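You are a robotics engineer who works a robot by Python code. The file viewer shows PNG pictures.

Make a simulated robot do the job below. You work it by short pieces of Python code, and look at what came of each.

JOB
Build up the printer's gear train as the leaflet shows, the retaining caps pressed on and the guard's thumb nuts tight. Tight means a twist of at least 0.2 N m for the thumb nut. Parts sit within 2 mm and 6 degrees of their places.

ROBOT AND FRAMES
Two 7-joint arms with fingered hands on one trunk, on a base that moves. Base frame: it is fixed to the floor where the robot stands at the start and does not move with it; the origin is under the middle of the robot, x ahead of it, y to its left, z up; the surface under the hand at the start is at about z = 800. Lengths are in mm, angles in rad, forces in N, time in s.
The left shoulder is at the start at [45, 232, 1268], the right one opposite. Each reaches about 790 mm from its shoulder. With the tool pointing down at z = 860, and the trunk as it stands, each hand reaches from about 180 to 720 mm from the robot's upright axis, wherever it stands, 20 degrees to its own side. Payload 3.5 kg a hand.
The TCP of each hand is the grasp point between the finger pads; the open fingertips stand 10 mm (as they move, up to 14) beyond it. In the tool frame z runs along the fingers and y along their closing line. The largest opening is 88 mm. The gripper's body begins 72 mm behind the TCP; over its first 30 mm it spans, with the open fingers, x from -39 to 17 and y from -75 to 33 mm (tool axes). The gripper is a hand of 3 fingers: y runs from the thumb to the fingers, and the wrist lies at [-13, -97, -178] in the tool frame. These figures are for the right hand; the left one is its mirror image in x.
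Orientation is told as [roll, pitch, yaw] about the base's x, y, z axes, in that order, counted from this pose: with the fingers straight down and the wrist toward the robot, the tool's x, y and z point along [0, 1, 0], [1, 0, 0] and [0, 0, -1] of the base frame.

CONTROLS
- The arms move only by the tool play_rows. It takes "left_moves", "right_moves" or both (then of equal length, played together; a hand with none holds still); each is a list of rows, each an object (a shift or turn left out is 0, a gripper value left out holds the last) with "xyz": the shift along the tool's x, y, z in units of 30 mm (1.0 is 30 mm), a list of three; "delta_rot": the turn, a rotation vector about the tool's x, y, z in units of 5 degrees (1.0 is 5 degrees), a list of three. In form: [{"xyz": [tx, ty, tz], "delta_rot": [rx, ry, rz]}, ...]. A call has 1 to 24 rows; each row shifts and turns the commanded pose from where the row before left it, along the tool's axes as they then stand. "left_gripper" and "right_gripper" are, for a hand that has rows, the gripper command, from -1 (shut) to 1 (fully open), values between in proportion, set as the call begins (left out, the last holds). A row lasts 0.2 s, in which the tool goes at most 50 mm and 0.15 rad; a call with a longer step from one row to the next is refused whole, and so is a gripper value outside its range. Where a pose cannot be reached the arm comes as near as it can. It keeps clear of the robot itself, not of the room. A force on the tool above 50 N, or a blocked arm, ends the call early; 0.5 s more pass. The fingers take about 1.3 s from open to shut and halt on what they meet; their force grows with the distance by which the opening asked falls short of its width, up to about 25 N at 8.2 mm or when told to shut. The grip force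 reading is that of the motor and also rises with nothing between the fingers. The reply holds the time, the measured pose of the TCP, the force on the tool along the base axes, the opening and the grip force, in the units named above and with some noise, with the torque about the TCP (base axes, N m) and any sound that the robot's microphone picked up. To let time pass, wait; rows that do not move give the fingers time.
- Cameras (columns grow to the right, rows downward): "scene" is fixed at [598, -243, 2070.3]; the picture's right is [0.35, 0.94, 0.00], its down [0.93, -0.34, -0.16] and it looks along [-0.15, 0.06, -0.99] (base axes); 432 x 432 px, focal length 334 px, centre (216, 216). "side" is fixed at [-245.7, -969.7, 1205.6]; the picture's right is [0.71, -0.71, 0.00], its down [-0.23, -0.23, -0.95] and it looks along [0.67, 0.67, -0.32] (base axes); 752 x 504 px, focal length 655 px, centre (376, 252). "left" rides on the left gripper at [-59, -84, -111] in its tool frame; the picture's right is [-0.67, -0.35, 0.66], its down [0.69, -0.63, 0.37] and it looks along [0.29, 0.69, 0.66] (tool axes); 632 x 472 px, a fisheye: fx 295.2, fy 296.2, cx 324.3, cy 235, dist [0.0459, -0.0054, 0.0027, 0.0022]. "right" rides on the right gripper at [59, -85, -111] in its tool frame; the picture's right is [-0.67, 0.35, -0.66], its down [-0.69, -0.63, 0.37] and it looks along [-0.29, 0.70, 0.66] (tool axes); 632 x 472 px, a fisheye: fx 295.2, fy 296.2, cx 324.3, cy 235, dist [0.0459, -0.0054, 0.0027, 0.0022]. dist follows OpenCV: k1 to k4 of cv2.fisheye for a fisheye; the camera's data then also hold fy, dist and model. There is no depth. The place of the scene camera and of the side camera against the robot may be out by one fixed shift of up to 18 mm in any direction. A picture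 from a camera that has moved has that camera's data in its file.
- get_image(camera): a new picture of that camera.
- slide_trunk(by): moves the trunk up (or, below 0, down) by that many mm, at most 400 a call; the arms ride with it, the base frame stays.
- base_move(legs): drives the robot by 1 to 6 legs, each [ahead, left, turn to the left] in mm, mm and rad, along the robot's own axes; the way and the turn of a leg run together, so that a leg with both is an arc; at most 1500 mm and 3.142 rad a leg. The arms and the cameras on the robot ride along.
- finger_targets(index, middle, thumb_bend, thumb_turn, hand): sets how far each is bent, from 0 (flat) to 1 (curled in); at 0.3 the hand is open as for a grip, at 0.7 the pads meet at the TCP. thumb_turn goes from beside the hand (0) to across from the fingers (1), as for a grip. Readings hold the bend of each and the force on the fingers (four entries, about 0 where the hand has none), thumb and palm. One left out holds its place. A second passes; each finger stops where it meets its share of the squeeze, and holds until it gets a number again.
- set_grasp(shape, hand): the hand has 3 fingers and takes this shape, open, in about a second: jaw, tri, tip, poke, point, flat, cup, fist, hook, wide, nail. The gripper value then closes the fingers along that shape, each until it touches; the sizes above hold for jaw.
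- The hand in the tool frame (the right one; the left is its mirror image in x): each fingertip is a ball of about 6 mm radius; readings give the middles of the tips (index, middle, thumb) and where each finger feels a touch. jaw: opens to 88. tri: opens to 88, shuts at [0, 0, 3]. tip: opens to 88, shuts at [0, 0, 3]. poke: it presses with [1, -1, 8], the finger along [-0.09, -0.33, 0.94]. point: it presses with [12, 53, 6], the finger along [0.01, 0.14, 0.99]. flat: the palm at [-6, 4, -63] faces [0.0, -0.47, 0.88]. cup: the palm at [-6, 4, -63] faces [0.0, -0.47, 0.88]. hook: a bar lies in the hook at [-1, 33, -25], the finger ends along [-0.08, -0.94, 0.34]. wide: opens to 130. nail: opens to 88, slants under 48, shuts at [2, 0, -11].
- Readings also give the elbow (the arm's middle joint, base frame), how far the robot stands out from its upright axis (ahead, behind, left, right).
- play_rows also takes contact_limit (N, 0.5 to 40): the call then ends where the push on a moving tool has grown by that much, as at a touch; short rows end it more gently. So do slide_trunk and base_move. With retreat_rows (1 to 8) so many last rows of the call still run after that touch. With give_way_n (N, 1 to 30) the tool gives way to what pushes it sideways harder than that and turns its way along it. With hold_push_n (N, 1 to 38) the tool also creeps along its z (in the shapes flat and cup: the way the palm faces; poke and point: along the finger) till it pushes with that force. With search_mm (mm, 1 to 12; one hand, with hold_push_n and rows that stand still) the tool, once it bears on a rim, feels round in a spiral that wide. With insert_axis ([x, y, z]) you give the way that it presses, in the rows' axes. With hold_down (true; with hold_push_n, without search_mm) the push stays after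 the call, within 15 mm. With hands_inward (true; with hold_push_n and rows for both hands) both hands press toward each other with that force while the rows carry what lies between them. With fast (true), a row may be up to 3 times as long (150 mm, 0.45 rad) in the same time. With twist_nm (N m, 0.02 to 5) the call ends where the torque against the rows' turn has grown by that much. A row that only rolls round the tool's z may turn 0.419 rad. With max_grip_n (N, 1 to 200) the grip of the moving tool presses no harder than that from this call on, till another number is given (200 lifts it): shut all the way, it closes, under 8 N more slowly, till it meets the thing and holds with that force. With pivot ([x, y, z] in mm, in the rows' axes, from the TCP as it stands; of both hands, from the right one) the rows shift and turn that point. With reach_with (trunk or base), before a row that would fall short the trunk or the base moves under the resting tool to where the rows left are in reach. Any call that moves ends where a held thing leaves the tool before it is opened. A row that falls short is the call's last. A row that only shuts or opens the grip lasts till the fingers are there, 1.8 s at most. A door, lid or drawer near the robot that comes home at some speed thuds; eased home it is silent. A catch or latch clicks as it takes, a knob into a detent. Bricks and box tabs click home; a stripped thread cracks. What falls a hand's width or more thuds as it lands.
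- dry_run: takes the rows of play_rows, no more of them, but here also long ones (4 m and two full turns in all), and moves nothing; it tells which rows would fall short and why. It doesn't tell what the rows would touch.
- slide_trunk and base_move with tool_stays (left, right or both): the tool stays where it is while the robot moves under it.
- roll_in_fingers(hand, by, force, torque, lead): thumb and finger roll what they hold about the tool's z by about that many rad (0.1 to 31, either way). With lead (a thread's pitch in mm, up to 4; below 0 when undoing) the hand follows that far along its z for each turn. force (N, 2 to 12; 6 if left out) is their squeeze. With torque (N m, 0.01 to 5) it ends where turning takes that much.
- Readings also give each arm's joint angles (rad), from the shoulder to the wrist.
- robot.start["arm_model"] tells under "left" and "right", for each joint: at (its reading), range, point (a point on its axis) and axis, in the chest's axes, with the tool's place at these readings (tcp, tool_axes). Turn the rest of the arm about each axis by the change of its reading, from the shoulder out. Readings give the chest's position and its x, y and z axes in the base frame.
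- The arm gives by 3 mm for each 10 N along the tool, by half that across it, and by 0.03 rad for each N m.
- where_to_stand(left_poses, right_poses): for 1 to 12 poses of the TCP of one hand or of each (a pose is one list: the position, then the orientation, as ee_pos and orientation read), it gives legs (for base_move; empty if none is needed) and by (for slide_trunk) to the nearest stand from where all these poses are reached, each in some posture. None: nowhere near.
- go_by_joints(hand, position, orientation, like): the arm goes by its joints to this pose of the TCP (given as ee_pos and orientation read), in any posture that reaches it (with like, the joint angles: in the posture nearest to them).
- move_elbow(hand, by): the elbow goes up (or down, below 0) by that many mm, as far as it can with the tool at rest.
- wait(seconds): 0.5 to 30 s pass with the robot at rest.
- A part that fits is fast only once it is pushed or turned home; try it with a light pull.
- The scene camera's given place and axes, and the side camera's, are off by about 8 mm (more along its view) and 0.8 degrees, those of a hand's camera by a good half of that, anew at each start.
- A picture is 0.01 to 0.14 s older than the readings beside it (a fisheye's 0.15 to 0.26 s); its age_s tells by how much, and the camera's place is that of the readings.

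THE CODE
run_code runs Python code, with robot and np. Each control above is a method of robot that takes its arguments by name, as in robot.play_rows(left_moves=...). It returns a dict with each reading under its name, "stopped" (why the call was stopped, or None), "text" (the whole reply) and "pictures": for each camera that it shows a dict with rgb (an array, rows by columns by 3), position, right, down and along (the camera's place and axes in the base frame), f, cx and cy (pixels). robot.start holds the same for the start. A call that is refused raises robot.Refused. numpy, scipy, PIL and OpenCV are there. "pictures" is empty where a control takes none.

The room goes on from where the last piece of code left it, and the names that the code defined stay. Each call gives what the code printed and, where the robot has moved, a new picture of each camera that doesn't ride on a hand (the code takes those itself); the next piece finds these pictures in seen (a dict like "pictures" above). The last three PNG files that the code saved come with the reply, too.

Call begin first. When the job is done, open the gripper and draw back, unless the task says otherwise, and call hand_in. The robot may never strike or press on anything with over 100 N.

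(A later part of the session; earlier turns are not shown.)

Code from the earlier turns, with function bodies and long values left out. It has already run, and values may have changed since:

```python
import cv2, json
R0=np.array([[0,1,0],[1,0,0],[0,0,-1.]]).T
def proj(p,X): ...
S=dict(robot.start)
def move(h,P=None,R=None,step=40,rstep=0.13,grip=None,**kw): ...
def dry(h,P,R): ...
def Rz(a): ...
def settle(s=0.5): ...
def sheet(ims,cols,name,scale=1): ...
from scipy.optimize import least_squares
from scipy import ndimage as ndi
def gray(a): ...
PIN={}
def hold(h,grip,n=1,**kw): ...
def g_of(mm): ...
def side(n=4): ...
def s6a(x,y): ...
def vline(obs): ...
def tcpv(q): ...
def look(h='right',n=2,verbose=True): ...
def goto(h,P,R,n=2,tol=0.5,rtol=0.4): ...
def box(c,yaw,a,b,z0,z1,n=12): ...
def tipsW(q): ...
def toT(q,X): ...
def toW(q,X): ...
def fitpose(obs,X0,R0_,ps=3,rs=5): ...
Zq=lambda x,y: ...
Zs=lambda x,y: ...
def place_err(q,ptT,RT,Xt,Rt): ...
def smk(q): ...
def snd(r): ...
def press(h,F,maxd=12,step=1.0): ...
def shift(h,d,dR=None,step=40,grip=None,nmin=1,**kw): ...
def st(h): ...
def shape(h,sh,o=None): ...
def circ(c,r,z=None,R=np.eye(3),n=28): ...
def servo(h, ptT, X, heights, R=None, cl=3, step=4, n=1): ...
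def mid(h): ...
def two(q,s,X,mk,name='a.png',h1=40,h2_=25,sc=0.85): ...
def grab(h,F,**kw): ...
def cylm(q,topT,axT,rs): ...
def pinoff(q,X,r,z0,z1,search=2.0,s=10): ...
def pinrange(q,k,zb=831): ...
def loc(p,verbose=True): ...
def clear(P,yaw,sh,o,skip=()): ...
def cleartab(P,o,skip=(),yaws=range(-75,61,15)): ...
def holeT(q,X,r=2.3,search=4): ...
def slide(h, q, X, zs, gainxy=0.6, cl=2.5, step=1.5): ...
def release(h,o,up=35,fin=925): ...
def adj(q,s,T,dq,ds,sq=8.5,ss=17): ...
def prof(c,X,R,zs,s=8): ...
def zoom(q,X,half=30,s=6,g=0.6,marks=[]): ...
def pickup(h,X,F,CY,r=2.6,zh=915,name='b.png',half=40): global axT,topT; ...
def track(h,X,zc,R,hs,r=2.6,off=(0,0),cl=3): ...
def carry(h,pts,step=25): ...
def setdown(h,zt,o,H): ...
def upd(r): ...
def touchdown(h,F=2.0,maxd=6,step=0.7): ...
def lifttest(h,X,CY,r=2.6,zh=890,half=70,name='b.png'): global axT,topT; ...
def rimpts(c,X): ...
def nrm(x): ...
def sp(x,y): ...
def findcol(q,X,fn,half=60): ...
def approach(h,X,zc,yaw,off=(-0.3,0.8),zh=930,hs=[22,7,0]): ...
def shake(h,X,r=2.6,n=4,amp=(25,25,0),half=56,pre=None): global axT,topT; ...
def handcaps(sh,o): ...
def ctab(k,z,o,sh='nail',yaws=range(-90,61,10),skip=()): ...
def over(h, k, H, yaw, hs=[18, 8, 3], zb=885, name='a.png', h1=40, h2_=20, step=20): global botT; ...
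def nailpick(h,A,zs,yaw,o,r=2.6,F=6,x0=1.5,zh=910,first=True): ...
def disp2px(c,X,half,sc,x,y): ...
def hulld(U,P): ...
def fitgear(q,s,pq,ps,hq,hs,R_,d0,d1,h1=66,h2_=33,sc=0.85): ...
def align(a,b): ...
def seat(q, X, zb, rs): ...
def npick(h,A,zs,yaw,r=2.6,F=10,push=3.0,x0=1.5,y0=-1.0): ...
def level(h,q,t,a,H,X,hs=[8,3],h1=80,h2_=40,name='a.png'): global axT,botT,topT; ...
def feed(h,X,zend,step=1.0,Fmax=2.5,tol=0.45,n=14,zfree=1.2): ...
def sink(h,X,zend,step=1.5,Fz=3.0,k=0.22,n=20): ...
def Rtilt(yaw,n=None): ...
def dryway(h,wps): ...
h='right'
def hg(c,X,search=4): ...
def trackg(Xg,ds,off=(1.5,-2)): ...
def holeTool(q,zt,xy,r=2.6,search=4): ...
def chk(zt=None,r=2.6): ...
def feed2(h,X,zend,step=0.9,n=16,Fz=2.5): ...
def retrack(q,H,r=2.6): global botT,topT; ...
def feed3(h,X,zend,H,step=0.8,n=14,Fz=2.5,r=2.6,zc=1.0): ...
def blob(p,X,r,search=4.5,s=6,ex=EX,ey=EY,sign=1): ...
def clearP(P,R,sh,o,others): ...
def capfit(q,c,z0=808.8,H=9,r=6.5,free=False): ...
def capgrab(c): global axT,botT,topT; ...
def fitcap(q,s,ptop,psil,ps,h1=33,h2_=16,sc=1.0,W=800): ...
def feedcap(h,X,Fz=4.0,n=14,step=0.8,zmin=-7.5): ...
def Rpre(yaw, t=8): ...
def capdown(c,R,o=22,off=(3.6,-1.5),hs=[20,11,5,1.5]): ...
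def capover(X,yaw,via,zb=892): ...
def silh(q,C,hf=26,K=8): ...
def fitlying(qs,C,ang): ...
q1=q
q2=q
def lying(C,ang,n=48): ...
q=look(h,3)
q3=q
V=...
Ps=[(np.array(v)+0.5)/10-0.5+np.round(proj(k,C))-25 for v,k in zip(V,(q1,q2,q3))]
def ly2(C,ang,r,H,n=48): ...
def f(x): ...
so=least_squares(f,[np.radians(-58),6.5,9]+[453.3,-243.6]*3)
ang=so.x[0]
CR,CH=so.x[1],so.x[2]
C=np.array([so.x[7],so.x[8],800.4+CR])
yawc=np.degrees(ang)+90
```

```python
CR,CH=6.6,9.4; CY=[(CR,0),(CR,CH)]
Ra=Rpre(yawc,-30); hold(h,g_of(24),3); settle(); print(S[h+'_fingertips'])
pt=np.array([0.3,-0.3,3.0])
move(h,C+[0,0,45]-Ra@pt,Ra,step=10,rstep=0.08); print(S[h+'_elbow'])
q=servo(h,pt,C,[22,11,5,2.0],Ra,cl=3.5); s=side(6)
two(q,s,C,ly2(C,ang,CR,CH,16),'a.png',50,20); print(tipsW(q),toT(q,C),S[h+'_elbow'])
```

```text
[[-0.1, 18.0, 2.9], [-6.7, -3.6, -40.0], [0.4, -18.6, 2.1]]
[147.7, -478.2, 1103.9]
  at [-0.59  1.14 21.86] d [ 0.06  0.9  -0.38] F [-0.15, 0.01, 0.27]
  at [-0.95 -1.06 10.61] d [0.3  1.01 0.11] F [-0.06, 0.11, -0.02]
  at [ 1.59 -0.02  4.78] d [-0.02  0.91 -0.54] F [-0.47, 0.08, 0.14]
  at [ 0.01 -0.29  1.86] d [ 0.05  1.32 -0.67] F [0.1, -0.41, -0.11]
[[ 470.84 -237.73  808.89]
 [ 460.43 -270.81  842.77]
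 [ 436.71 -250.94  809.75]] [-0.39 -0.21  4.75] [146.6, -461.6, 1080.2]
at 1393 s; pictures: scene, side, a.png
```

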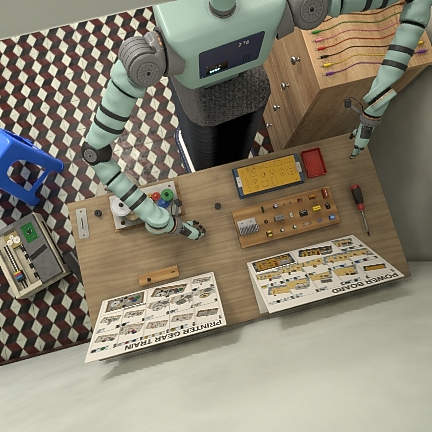

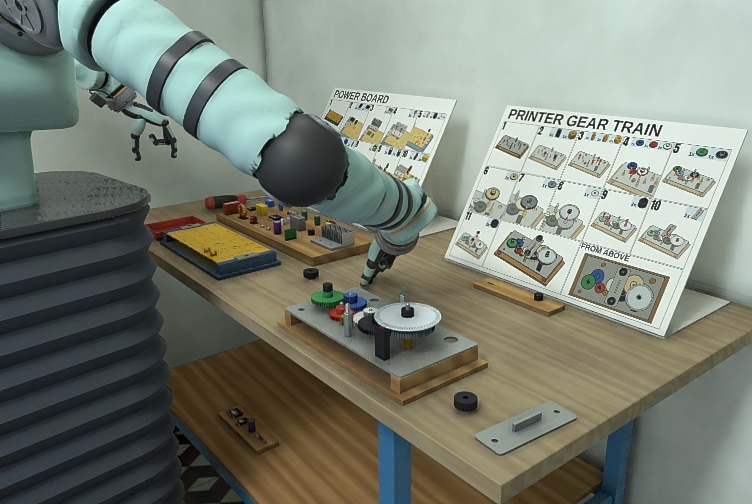

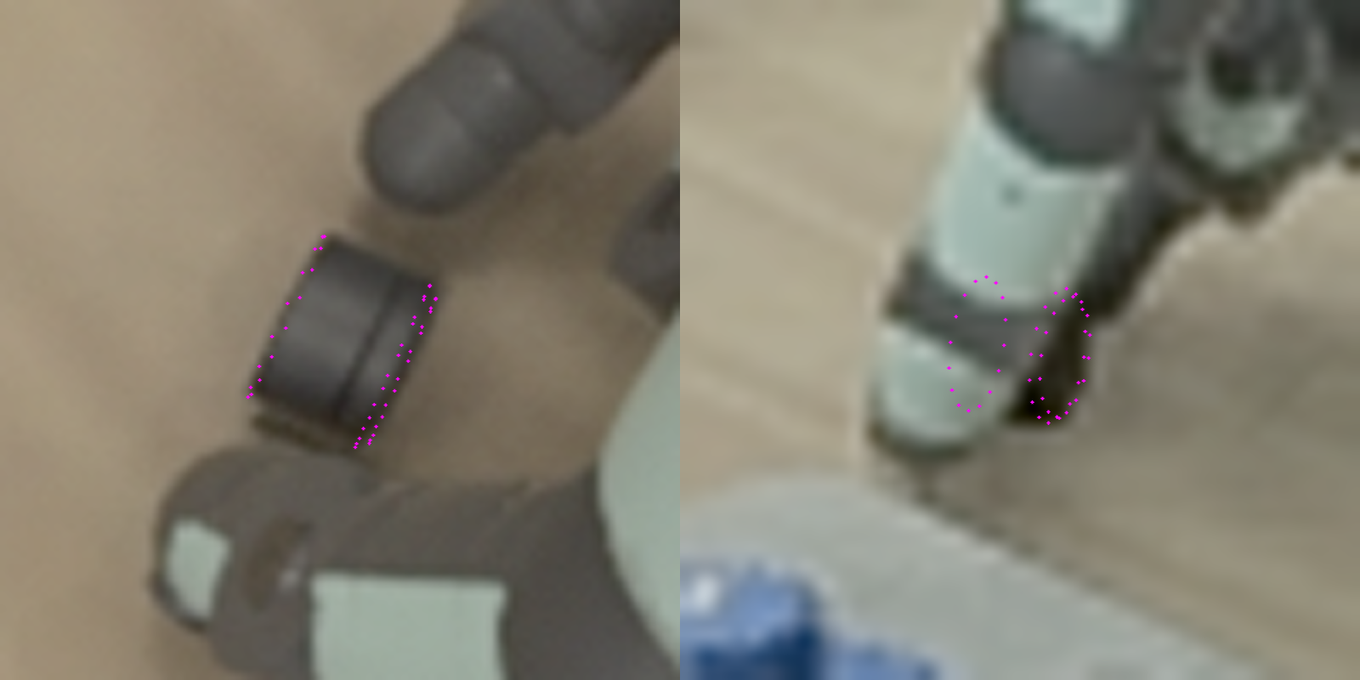

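```python
touchdown(h,0.6,3,0.7)
hold(h,-1,1,max_grip_n=3.5); settle(1.0); print(S[h+'_opening'],S[h+'_fingertips'],S[h+'_finger forces'],S[h+'_touch'],S[h+'_mean force'])
q=look(h,2,False); CT=toT(q,C); CT[1]=mid(h)[1]; aT=q['Rv'].T@np.array([-np.cos(ang),-np.sin(ang),0]); topT=CT-aT*CH/2; botT=CT+aT*CH/2; axT=aT; print(CT,aT)
i1=zoom(q,toW(q,CT),40,7,g=0.5,marks=cylm(q,topT,axT,CY))
shift(h,[0,0,5],step=2); settle(1.5); q=look(h,2,False); print(S[h+'_fingertips'],S[h+'_finger forces'],S[h+'_touch'])
sheet([i1,zoom(q,toW(q,CT),40,7,g=0.5,marks=cylm(q,topT,axT,CY))],2,'a.png')
```

```text
z [454.2, -246.1, 812.3] [0.37, -0.42, -0.16] [0.1, 0.0, 0.0, 0.0, 0.0, 0.0] None
   z [454.2, -245.6, 811.9] [0.32, 0.1, -0.04] [0.0, 0.0, 0.1, 0.0, 0.0, 0.0] None
   z [454.2, -245.6, 811.9] [-0.27, 0.02, 0.37] [0.0, 0.1, 0.0, 0.1, 0.0, 0.0] None
   z [453.8, -246.3, 810.4] [-0.39, 0.25, 0.08] [0.0, 0.0, 0.1, 0.0, 0.1, 0.0] None
8.9 [[1.4, 10.3, 2.5], [-6.9, -2.2, -44.7], [-0.5, -12.6, 2.0]] [3.7, 0.0, 0.0, 0.1, 3.6, 0.1] [[0.5, 6.0, 4.8], None, [0.0, -7.5, 3.0]] [-0.19, -0.32, 0.84]
[-0.8  -1.15  3.5 ] [0.87 0.   0.5 ]
[[-0.3, 10.4, 3.7], [-6.9, -2.2, -44.7], [0.2, -12.0, 2.6]] [2.8, 0.0, 0.0, 0.0, 2.4, 0.1] [[-0.4, 6.3, 4.0], None, [-0.6, -7.5, 2.4]]
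at 1402 s; pictures: scene, side, a.png
```

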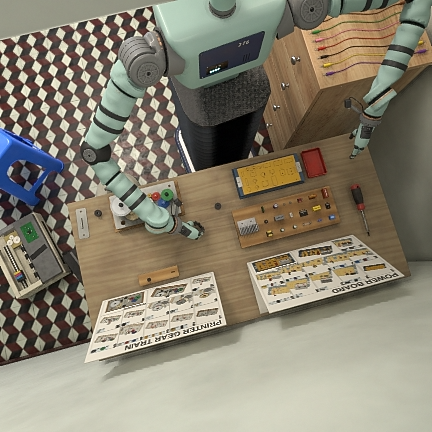

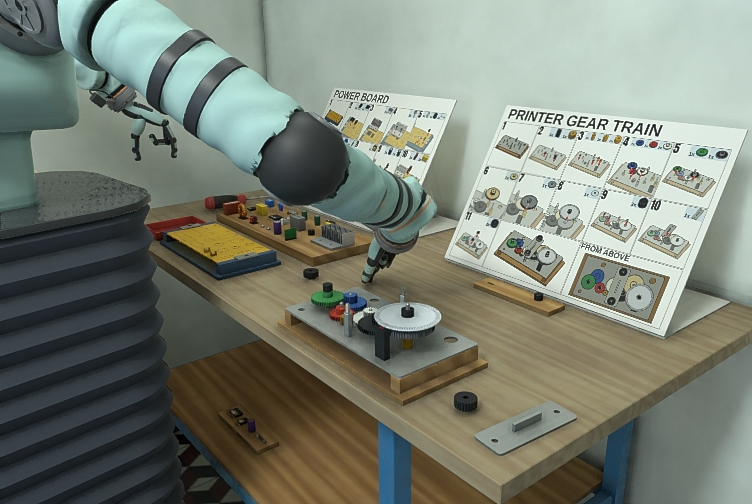

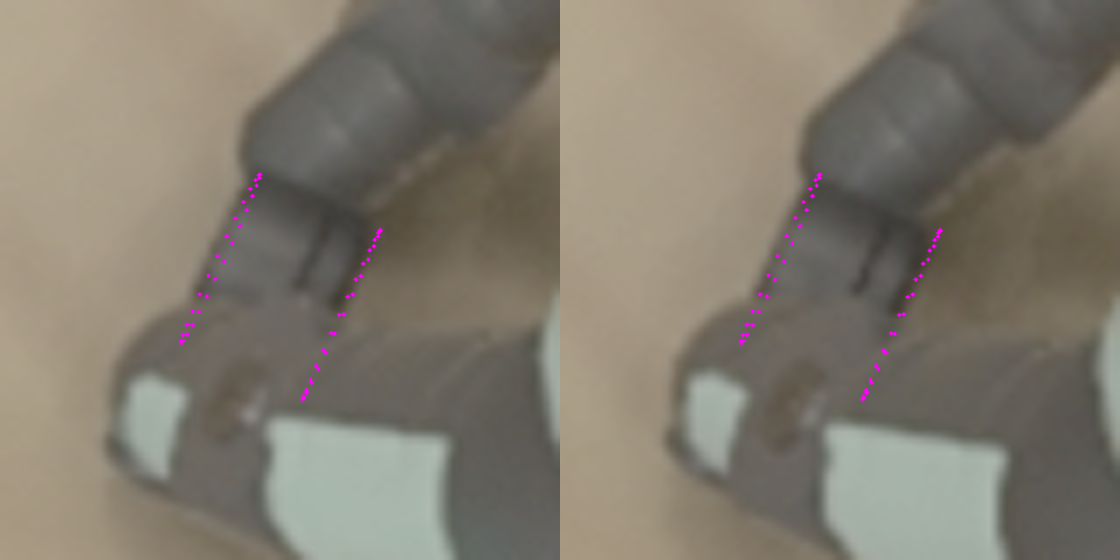

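```python
for al in(-10,10,25,38):
    Rb=Rpre(yawc,al); r=move(h,C+[0,0,9]-Rb@CT,Rb,step=5,rstep=0.07); print(al,S[h+'_ee_pos'],S[h+'_elbow'],S[h+'_finger forces'],S[h+'_wrist_force']); assert not r['stopped']
q=look(h,2,False); print(toW(q,CT),q['Rv']@axT); s=side(6)
two(q,s,toW(q,CT),cylm(q,topT,axT,CY),'a.png',40,20)
```

```text
-10 [453.8, -242.2, 819.8] [155.8, -472.5, 1094.1] [2.7, 0.0, 0.1, 0.0, 2.3, 0.1] [0.6, 0.8, 0.1]
10 [454.6, -240.8, 820.0] [153.7, -451.4, 1064.4] [2.4, 0.1, 0.1, 0.0, 2.2, 0.0] [-0.1, -0.5, 0.7]
25 [453.4, -240.7, 818.8] [153.0, -430.7, 1042.7] [2.3, 0.1, 0.1, 0.1, 2.2, 0.0] [0.5, 0.1, 0.7]
38 [452.9, -241.7, 816.9] [156.9, -408.6, 1025.0] [2.3, 0.0, 0.1, 0.0, 2.1, 0.1] [0.1, 0.5, -0.4]
[ 453.95 -243.87  815.8 ] [-0.14  0.35 -0.93]
at 1408 s; pictures: scene, side, a.png
```

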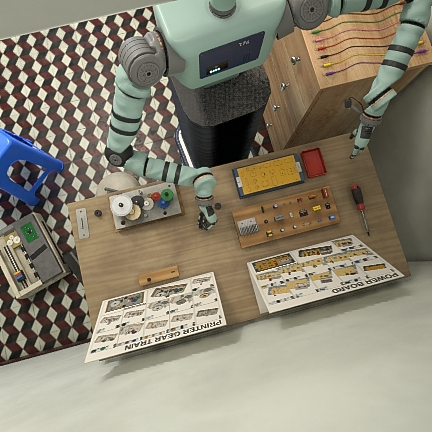

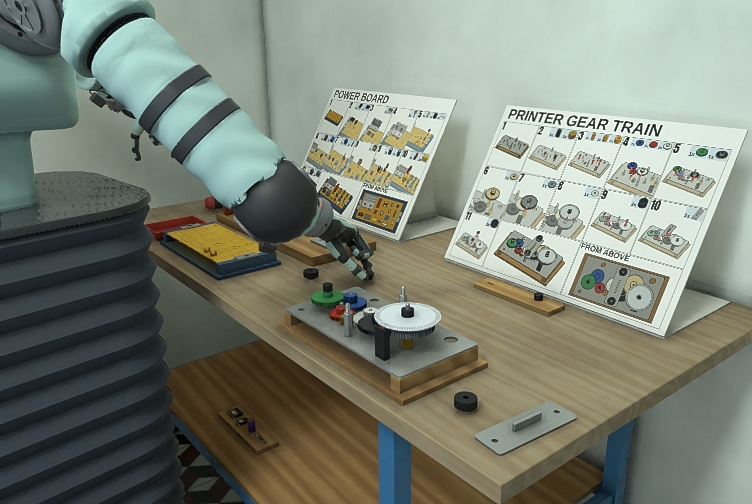

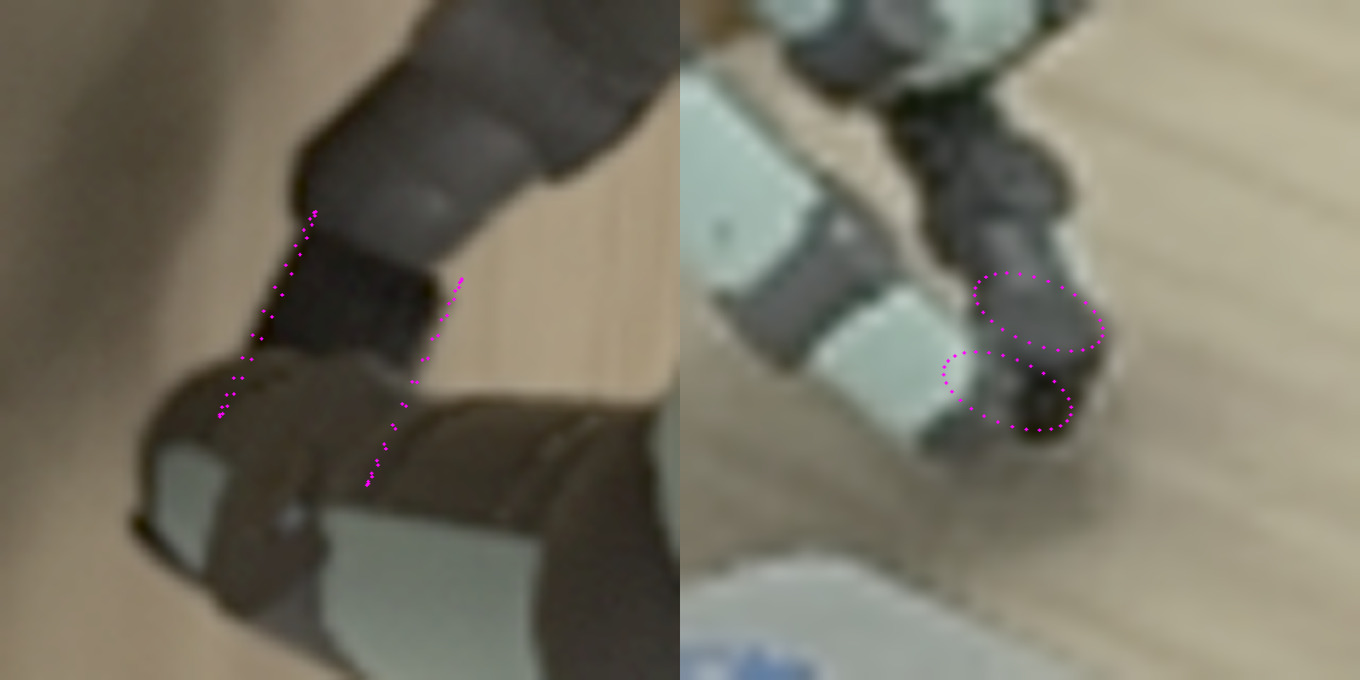

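```python
shift(h,[0,0,-5.5],step=2); touchdown(h,0.6,4.5,0.7); q=look(h,1,False); print(toW(q,CT))
hold(h,g_of(24),3); settle(1.0); shift(h,[0,0,30],step=6)
move(h,[C[0]-3,C[1]-10,850],Rz(0)@R0,step=8,rstep=0.08); q=look(h,3); s=side(6)
two(q,s,C,seat(q,C,800.4,[(CR,0),(CR,CH)]),'a.png',40,20); print(S[h+'_elbow'])
```

```text
z [454.6, -240.4, 811.4] [-0.84, -0.23, -0.27] [2.3, 0.0, 0.0, 0.0, 2.1, 0.0] [[0.2, 4.7, 3.4], None, [-2.2, -6.7, 3.6]]
   z [454.2, -242.7, 811.6] [-0.02, 0.07, -0.24] [2.3, 0.0, 0.0, 0.0, 2.2, 0.1] [[-0.6, 4.9, 3.9], None, [-1.6, -6.3, 4.4]]
   z [453.8, -242.7, 811.4] [0.07, 0.09, 0.52] [2.6, 0.0, 0.0, 0.1, 2.3, 0.0] [[0.3, 6.4, 5.0], None, [-1.2, -8.9, 4.3]]
   z [453.8, -242.7, 811.4] [0.25, 0.07, 0.36] [2.7, 0.1, 0.0, 0.1, 2.3, 0.0] [[-0.2, 6.3, 5.2], None, [-0.5, -7.3, 3.9]]
   z [454.2, -242.7, 811.3] [-0.6, -0.03, 2.89] [4.9, 0.0, 0.0, 0.0, 3.3, 0.0] [[0.9, 8.5, 6.0], None, [0.5, -9.2, 4.7]]
[ 454.85 -244.24  808.46]
loc n 15 [] pins [] [] d [ 0.41  0.82 -0.28  0.99  0.36  1.22]
  tcp vis [ 450.83 -254.07  849.01] [-0.03 -0.32  0.2 ] read [ 450.4 -254.7  848.6]
[125.1, -445.7, 1042.0]
at 1421 s; pictures: scene, side, a.png
```

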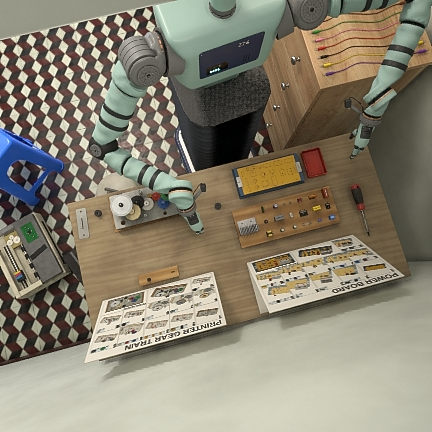

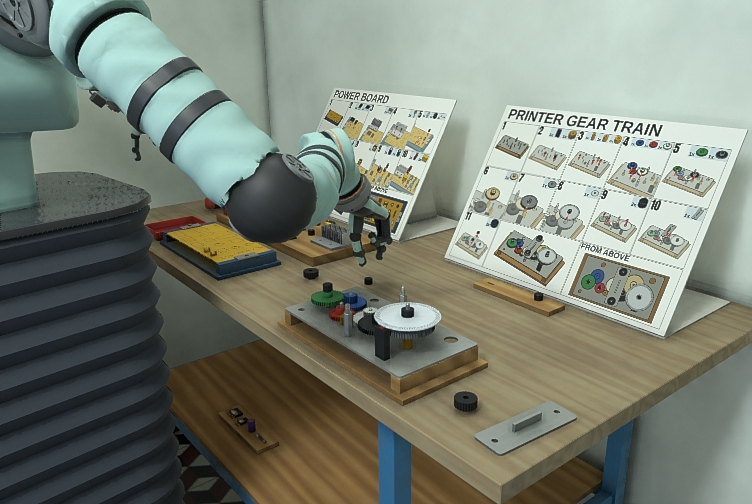

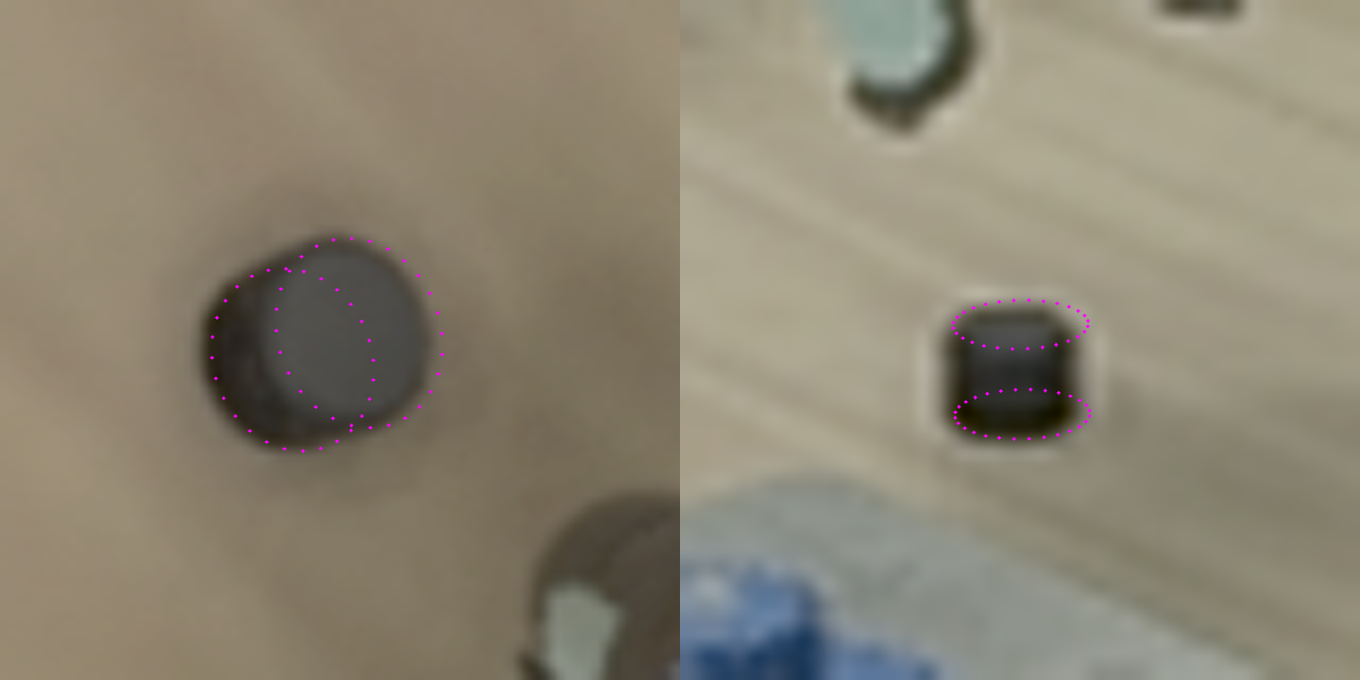

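```python
upd(robot.move_elbow(hand=h,by=90)); print(S[h+'_elbow'])
CH=9.2; CY=[(CR,0),(CR,CH)]
R=Rz(-10)@R0; move(h,[C[0],C[1],835],R,step=8); q=look(h,3); c2=capfit(q,C,z0=800.4,H=CH-0.3,r=6.8); print(c2)
def tipdown(c,R,o=22,hs=[12,6,2.2],off=(0.0,-0.8)):
    hold(h,g_of(o),3); settle(); pt=np.array([off[0],off[1],3.0]); tgt=c+[0,0,6.8]
    q=servo(h,pt,tgt,hs,R,cl=3.5)
    for i in range(4):
        e=tgt-toW(q,pt); ex=toT(q,tgt)[0]-off[0]
        if abs(ex)<0.35 and abs(e[2])<0.7: break
        shift(h,[0.6*e[0],0.6*e[1],0.7*e[2]]); q=look(h,1,False); print('  ',toT(q,tgt),S[h+'_mean force'])
    q=look(h,3,False); s=side(4); print('cap in tool',toT(q,tgt),S[h+'_fingertips'])
    two(q,s,c,seat(q,c,c[2],[(CR,0),(CR,CH)]),'a.png',40,20); return q,s
q,s=tipdown(c2,R)
```

```text
[182.9, -474.6, 1128.3]
loc n 22 [] pins [] [] d [-0.13  1.26 -0.85  0.61  0.44  0.62]
  tcp vis [ 453.96 -242.22  835.62] [  0.03  -0.07 -10.03] read [ 453.9 -243.   835.7]
  capfit [-2.32 -3.79  6.8   8.9 ] 6.56
[ 451.31 -247.49  800.4 ]
  at [ 0.07 -0.22 11.73] d [ 0.01  0.98 -0.47] F [0.33, -0.08, 0.01]
  at [0.45 0.28 6.49] d [-0.12  0.25 -0.  ] F [0.36, 0.15, -0.12]
  at [-0.57  0.16  2.35] d [ 0.37  0.62 -0.54] F [0.04, 0.27, 0.13]
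   [-0.37 -1.43  2.69] [-0.02, 0.2, -0.19]
   [-0.15 -0.34  3.69] [-0.11, -0.09, 0.02]
cap in tool [-0.17 -0.35  3.7 ] [[0.3, 17.0, 4.0], [-6.8, -2.8, -38.8], [-0.7, -17.4, 1.9]]
at 1433 s; pictures: scene, side, a.png
```

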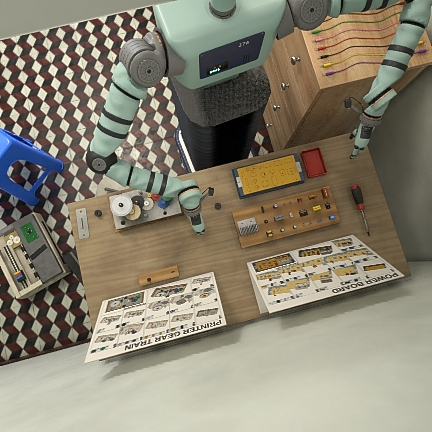

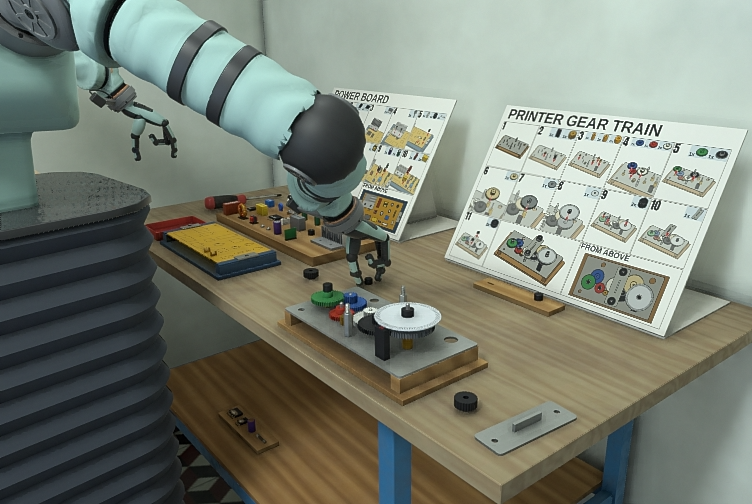

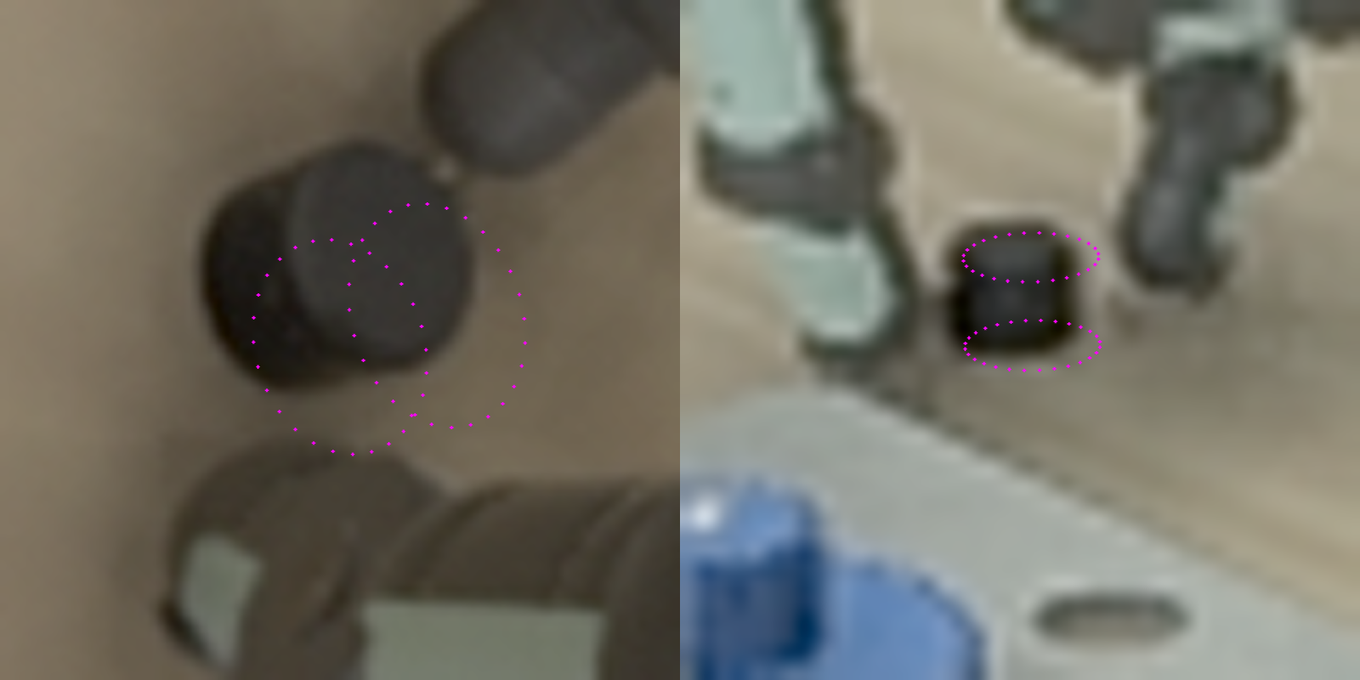

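```python
def capman(q,c,pts,h1=40,sc=0.85):
    P=np.array([disp2px(q,c,h1,sc,*a) for a in pts])
    def f(x):
        C0=c+[x[0],x[1],0]; return hulld(proj(q,np.vstack([circ(C0,6.7,n=60),circ(C0+[0,0,CH-0.8],6.7,n=60),circ(C0+[0,0,CH],6.1,n=60)])),P)
    so=least_squares(f,[0,0]); print(so.x,np.sqrt(np.mean(so.fun**2))); return c+[*so.x,0]
c2=capman(q,c2,[(360,141),(310,152),(260,178),(215,212),(200,270),(215,335),(255,375),(295,388),(380,372),(430,357),(465,315),(474,255),(420,162)]); print(c2)
shift(h,[0,0,9],step=4)
q,s=tipdown(c2,R,hs=[9,4,1.5])
```

```text
[1.98 4.48] 0.2900834221645036
[ 453.3  -243.01  800.4 ]
  at [-0.42 -0.03  9.66] d [ 0.45  0.49 -0.53] F [-0.27, -0.21, 0.17]
  at [ 0.07 -1.33  4.  ] d [-0.19  1.1  -0.45] F [-0.24, 0.08, -0.28]
  at [0.15 0.5  1.55] d [ 0.34  0.34 -0.49] F [-0.35, -0.29, -0.23]
   [-0.03 -1.08  2.96] [-0.03, -0.27, 0.35]
cap in tool [-0.   -1.16  3.  ] [[0.3, 17.0, 4.0], [-6.8, -2.8, -38.8], [-0.7, -17.4, 1.9]]
at 1441 s; pictures: scene, side, a.png
```

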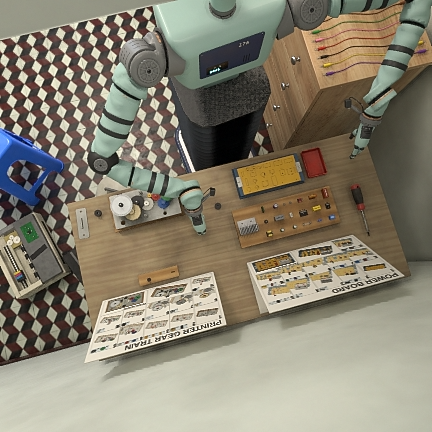

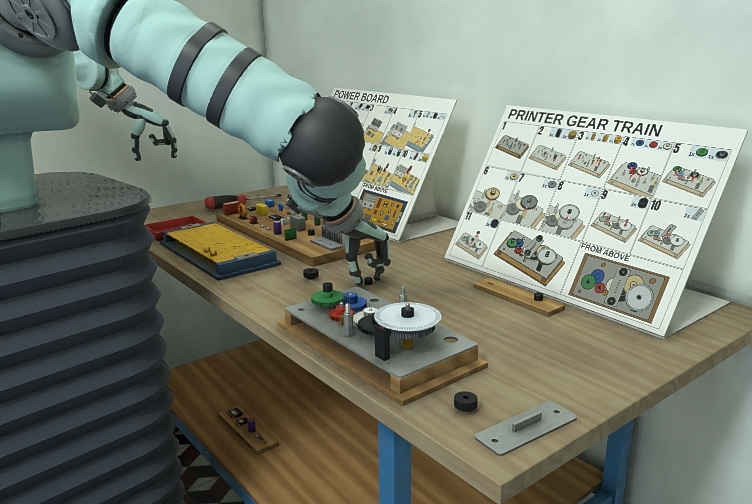

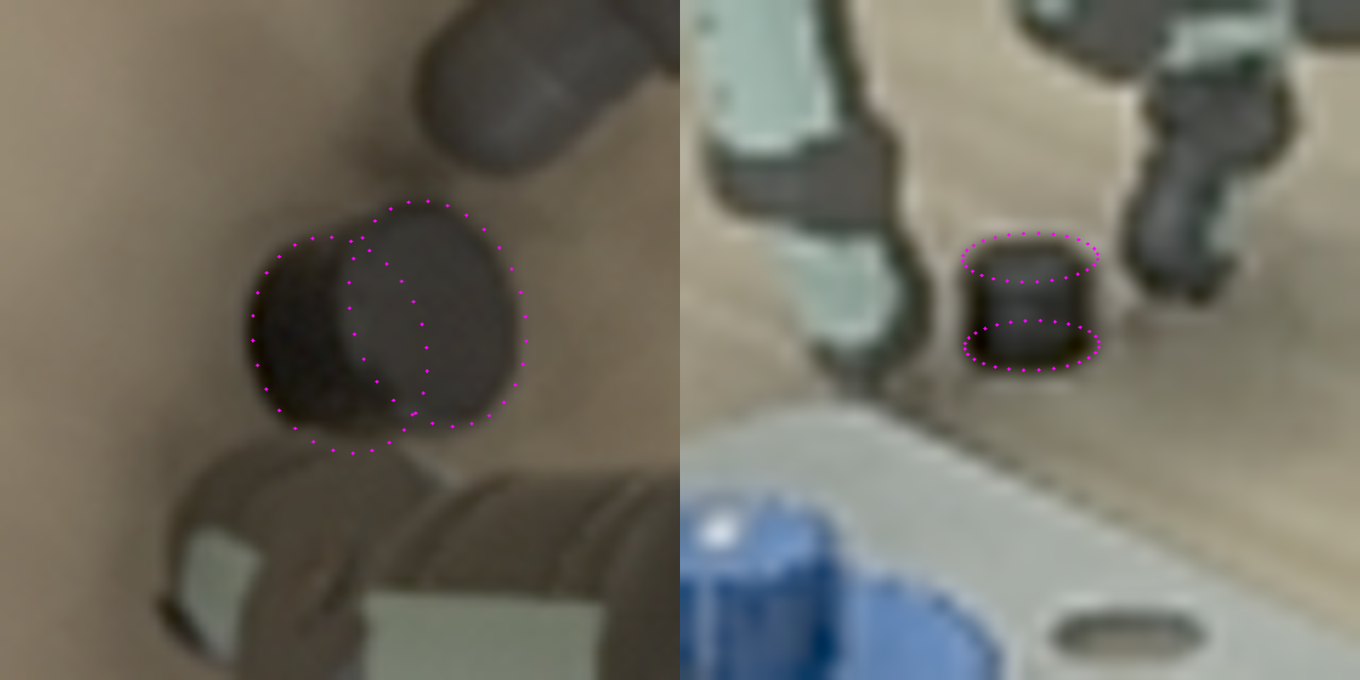

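```python
def tipgrab(c,F=3.5,amp=(-15,0,0)):
    global topT,axT,botT
    shift(h,[0,0,-0.6]); settle(); print(S[h+'_mean force'],S[h+'_finger forces'])
    hold(h,-1,1,max_grip_n=F); settle(1.0); print(S[h+'_opening'],S[h+'_fingertips'],S[h+'_finger forces'],S[h+'_touch'],S[h+'_mean force'])
    q=look(h,2,False); botT=toT(q,c); botT[1]=mid(h)[1]; axT=q['Rv'].T@np.array([0,0,-1.]); topT=botT-CH*axT; print(botT)
    ims=[zoom(q,toW(q,botT),40,7,g=0.5,marks=cylm(q,topT,axT,CY))]
    shift(h,[0,0,4],step=2); settle(1.0)
    for i in range(4):
        r=shift(h,np.array(amp)*(1 if i%2==0 else -1),dR=Rz(-6 if i%2==0 else 6),step=15); settle(1.0); q=look(h,2,False); print(S[h+'_fingertips'],S[h+'_finger forces'],S[h+'_touch'])
        if i in(0,3) or r['stopped']: ims.append(zoom(q,toW(q,botT),40,7,g=0.5,marks=cylm(q,topT,axT,CY)))
        if r['stopped']: break
    sheet(ims,3,'a.png'); return q
q=tipgrab(c2)
```

```text
[0.23, 0.26, 0.34] [0.0, 0.1, 0.0, 0.1, 0.0, 0.0]
8.7 [[0.1, 10.9, 3.8], [-7.4, -3.0, -45.0], [-0.2, -11.0, 2.6]] [5.4, 0.0, 0.0, 0.0, 4.0, 0.1] [[0.5, 8.7, 6.7], None, [-0.2, -5.8, 3.5]] [0.75, -0.04, 2.33]
[ 0.14 -0.05  9.7 ]
[[0.9, 11.1, 3.9], [-7.4, -3.0, -45.0], [1.1, -11.7, 3.4]] [3.1, 0.0, 0.0, 0.1, 3.1, 0.0] [[-0.1, 6.5, 4.1], None, [0.5, -6.3, 3.2]]
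[[0.9, 11.1, 3.9], [-7.4, -3.0, -45.0], [1.1, -11.7, 3.4]] [3.2, 0.2, 0.1, 0.0, 3.1, 0.0] [[-0.8, 7.3, 3.7], None, [0.8, -6.1, 3.1]]
[[0.9, 11.1, 3.9], [-7.4, -3.0, -45.0], [1.1, -11.7, 3.4]] [3.1, 0.1, 0.0, 0.0, 3.1, 0.0] [[-0.7, 7.1, 4.5], None, [0.1, -5.5, 3.9]]
[[0.9, 11.1, 3.9], [-7.4, -3.0, -45.0], [1.1, -11.7, 3.4]] [3.1, 0.1, 0.1, 0.1, 3.1, 0.0] [[-0.6, 6.1, 4.4], None, [0.5, -5.9, 3.4]]
at 1455 s; pictures: scene, side, a.png
```

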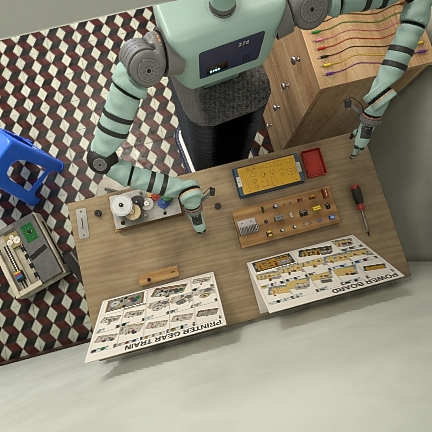

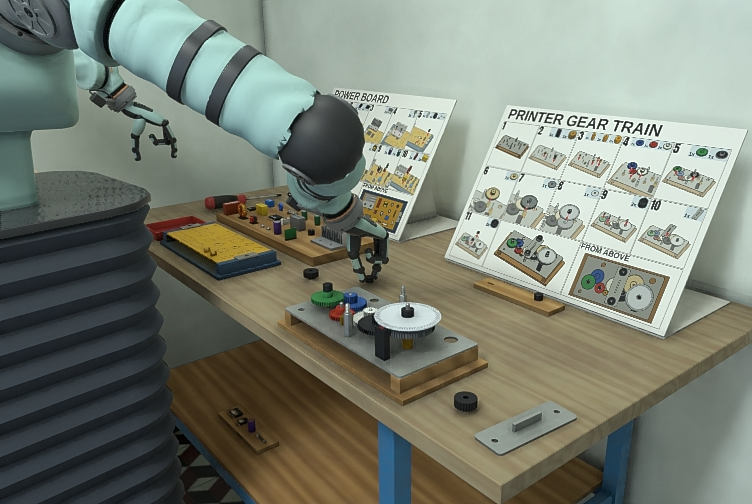

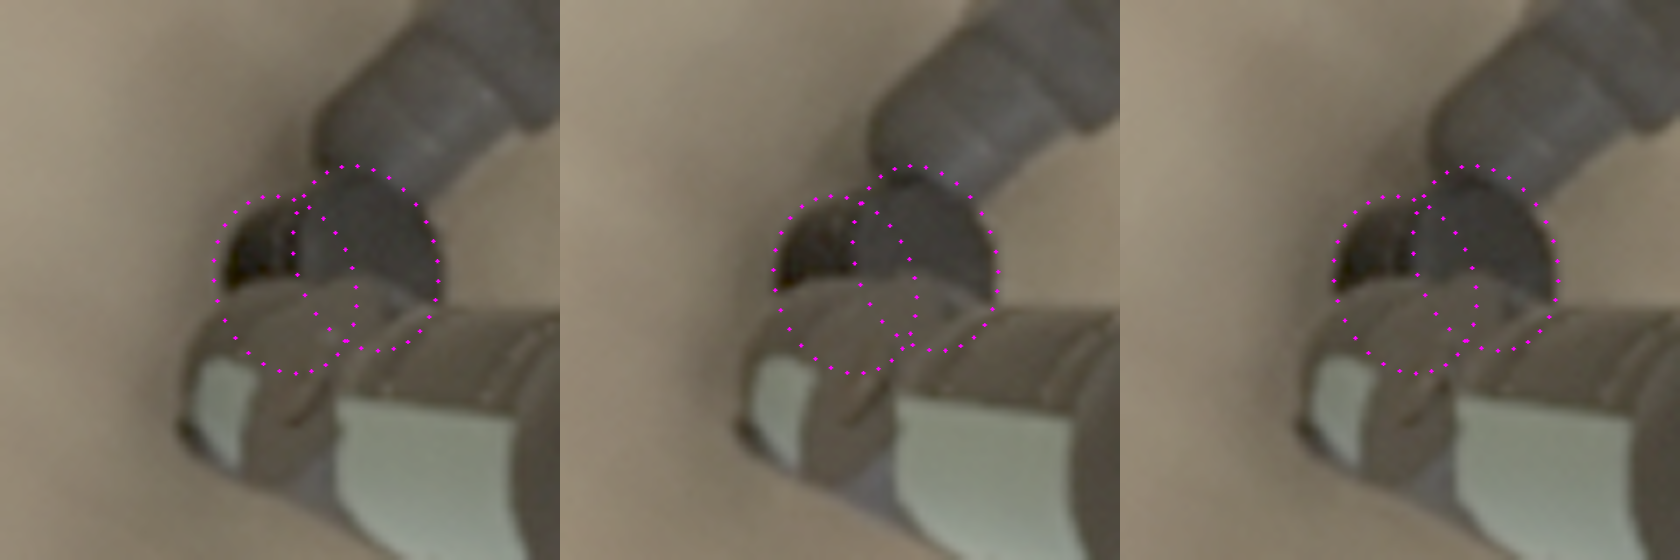

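```python
ctab('red',854.5,22,'tip',skip=['redH'])
def capover(X,yaw,via,zb=878,step=10):
    R=Rz(yaw)@R0; R=align(R@axT,[0,0,-1])@R
    for P,yw in via:
        Rv=Rz(yw)@R0; r=move(h,P,align(Rv@axT,[0,0,-1])@Rv,step=step,rstep=0.04); assert not r['stopped']; print(S[h+'_finger forces'],S[h+'_fingertips'][0],S[h+'_fingertips'][2])
    tg=X-R@botT
    r=move(h,[tg[0],tg[1],zb+botT[2]],R,step=step,rstep=0.04); print(S[h+'_finger forces']); assert not r['stopped']
    q=servo(h,botT,X,[13,6],R); q=look(h,4,False); s=side(10)
    two(q,s,toW(q,botT),cylm(q,topT,axT,CY)+[X],'a.png',33,16,1.0); print(S[h+'_fingertips'],S[h+'_touch'],S[h+'_elbow']); return q,s
X=PIN['red']
q,s=capover(X,-38,[([440,-270,822],-20),([420,-335,825],-38),([405,-345,885],-38)],zb=875)
```

```text
red -90:-0(greenG) -80:1(greenG) -70:2(greenG) -60:4(greenG) -50:7(greenG) -40:8(redG) -30:8(redG) -20:8(redG) -10:8(redG) 0:8(redG) 10:6(blueH) 20:6(blueH) 30:4(greenG) 40:2(greenG) 50:0(greenG) 60:-1(greenG)
[3.0, 0.0, 0.0, 0.0, 3.0, 0.0] [0.9, 11.1, 3.9] [1.1, -11.7, 3.4]
[3.0, 0.1, 0.0, 0.0, 3.0, 0.0] [0.9, 11.1, 3.9] [1.1, -11.7, 3.4]
[2.9, 0.0, 0.0, 0.0, 2.9, 0.0] [0.9, 11.1, 3.9] [1.1, -11.7, 3.4]
[2.9, 0.0, 0.0, 0.1, 3.0, 0.0]
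  at [-0.03  0.65 11.96] d [-0.83  0.56 -0.1 ] F [-0.03, 0.73, 0.16]
  at [ 0.31 -0.32  6.58] d [-0.68  0.97 -0.35] F [0.4, -0.09, -0.29]
[[0.9, 11.1, 3.9], [-7.4, -3.0, -45.0], [1.1, -11.7, 3.4]] [[0.5, 7.7, 3.3], None, [-1.0, -6.7, 3.8]] [67.3, -530.0, 1169.7]
at 1467 s; pictures: scene, side, a.png
```

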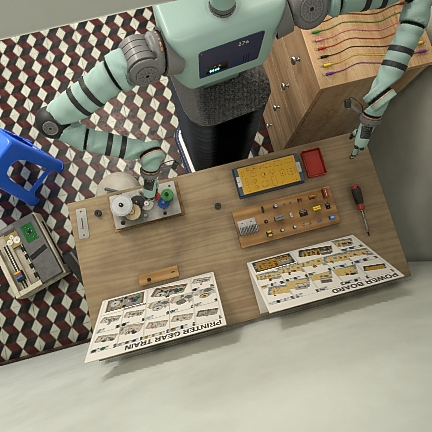

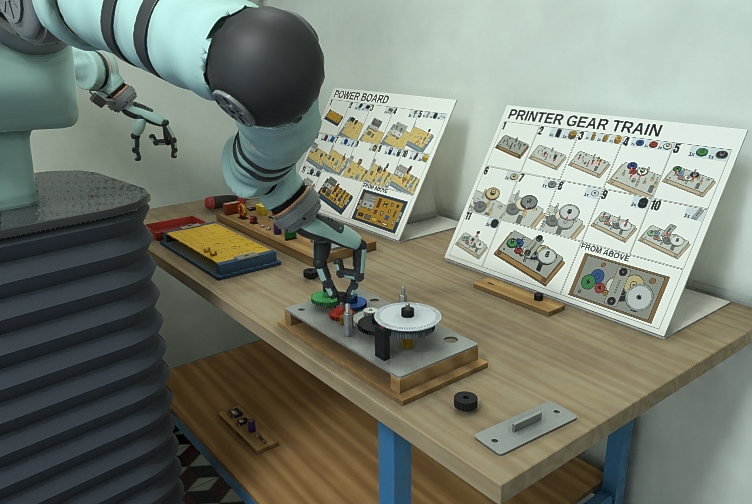

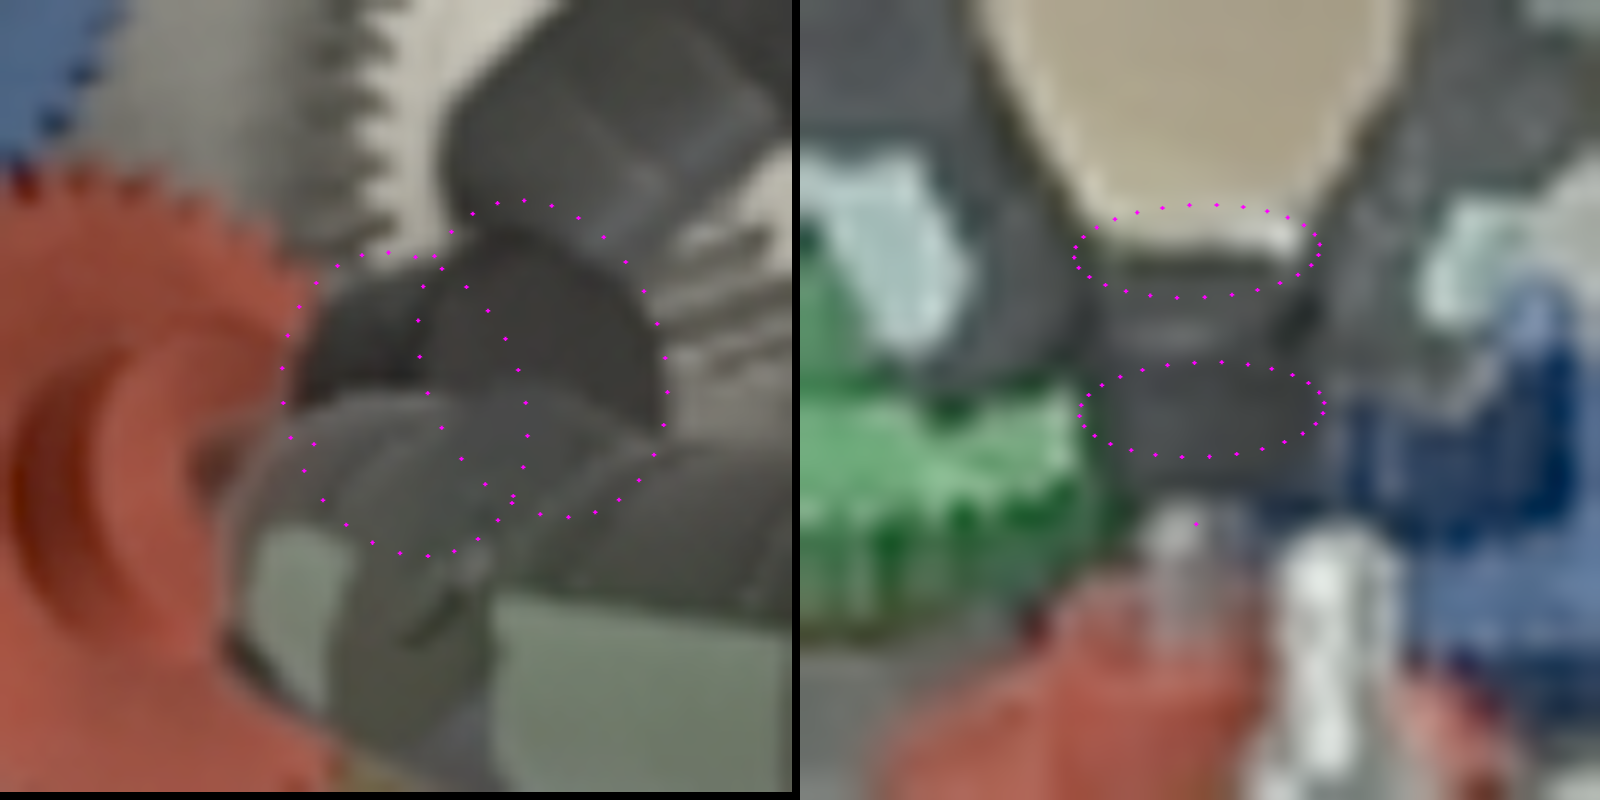

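```python
t_,a_=fitcap(q,s,[(510,232),(560,250),(610,290),(650,360),(665,430),(450,265),(432,310),(432,370)],[(400,268),(340,292),(305,350),(296,400)],[(1150,252),(1200,248),(1250,255),(1130,490),(1200,498),(1088,420)])
print(t_,t_+CH*a_,toW(q,t_+CH*a_)-X)
two(q,s,toW(q,botT),cylm(q,t_,a_,CY)+[X,circ(X-[0,0,6.2],7.3)],'a.png',33,16,1.0)
```

```text
shift [-1.68  0.24  1.91] axis [ 0.01 -0.06  1.  ] tilt 3.4 rms 0.76 sd [0.2  0.28 0.29 0.03 0.04]
[-1.58  0.46  2.42] [-1.48 -0.06 11.61] [-0.48 -1.46  4.71]
at 1467 s; pictures: a.png
```

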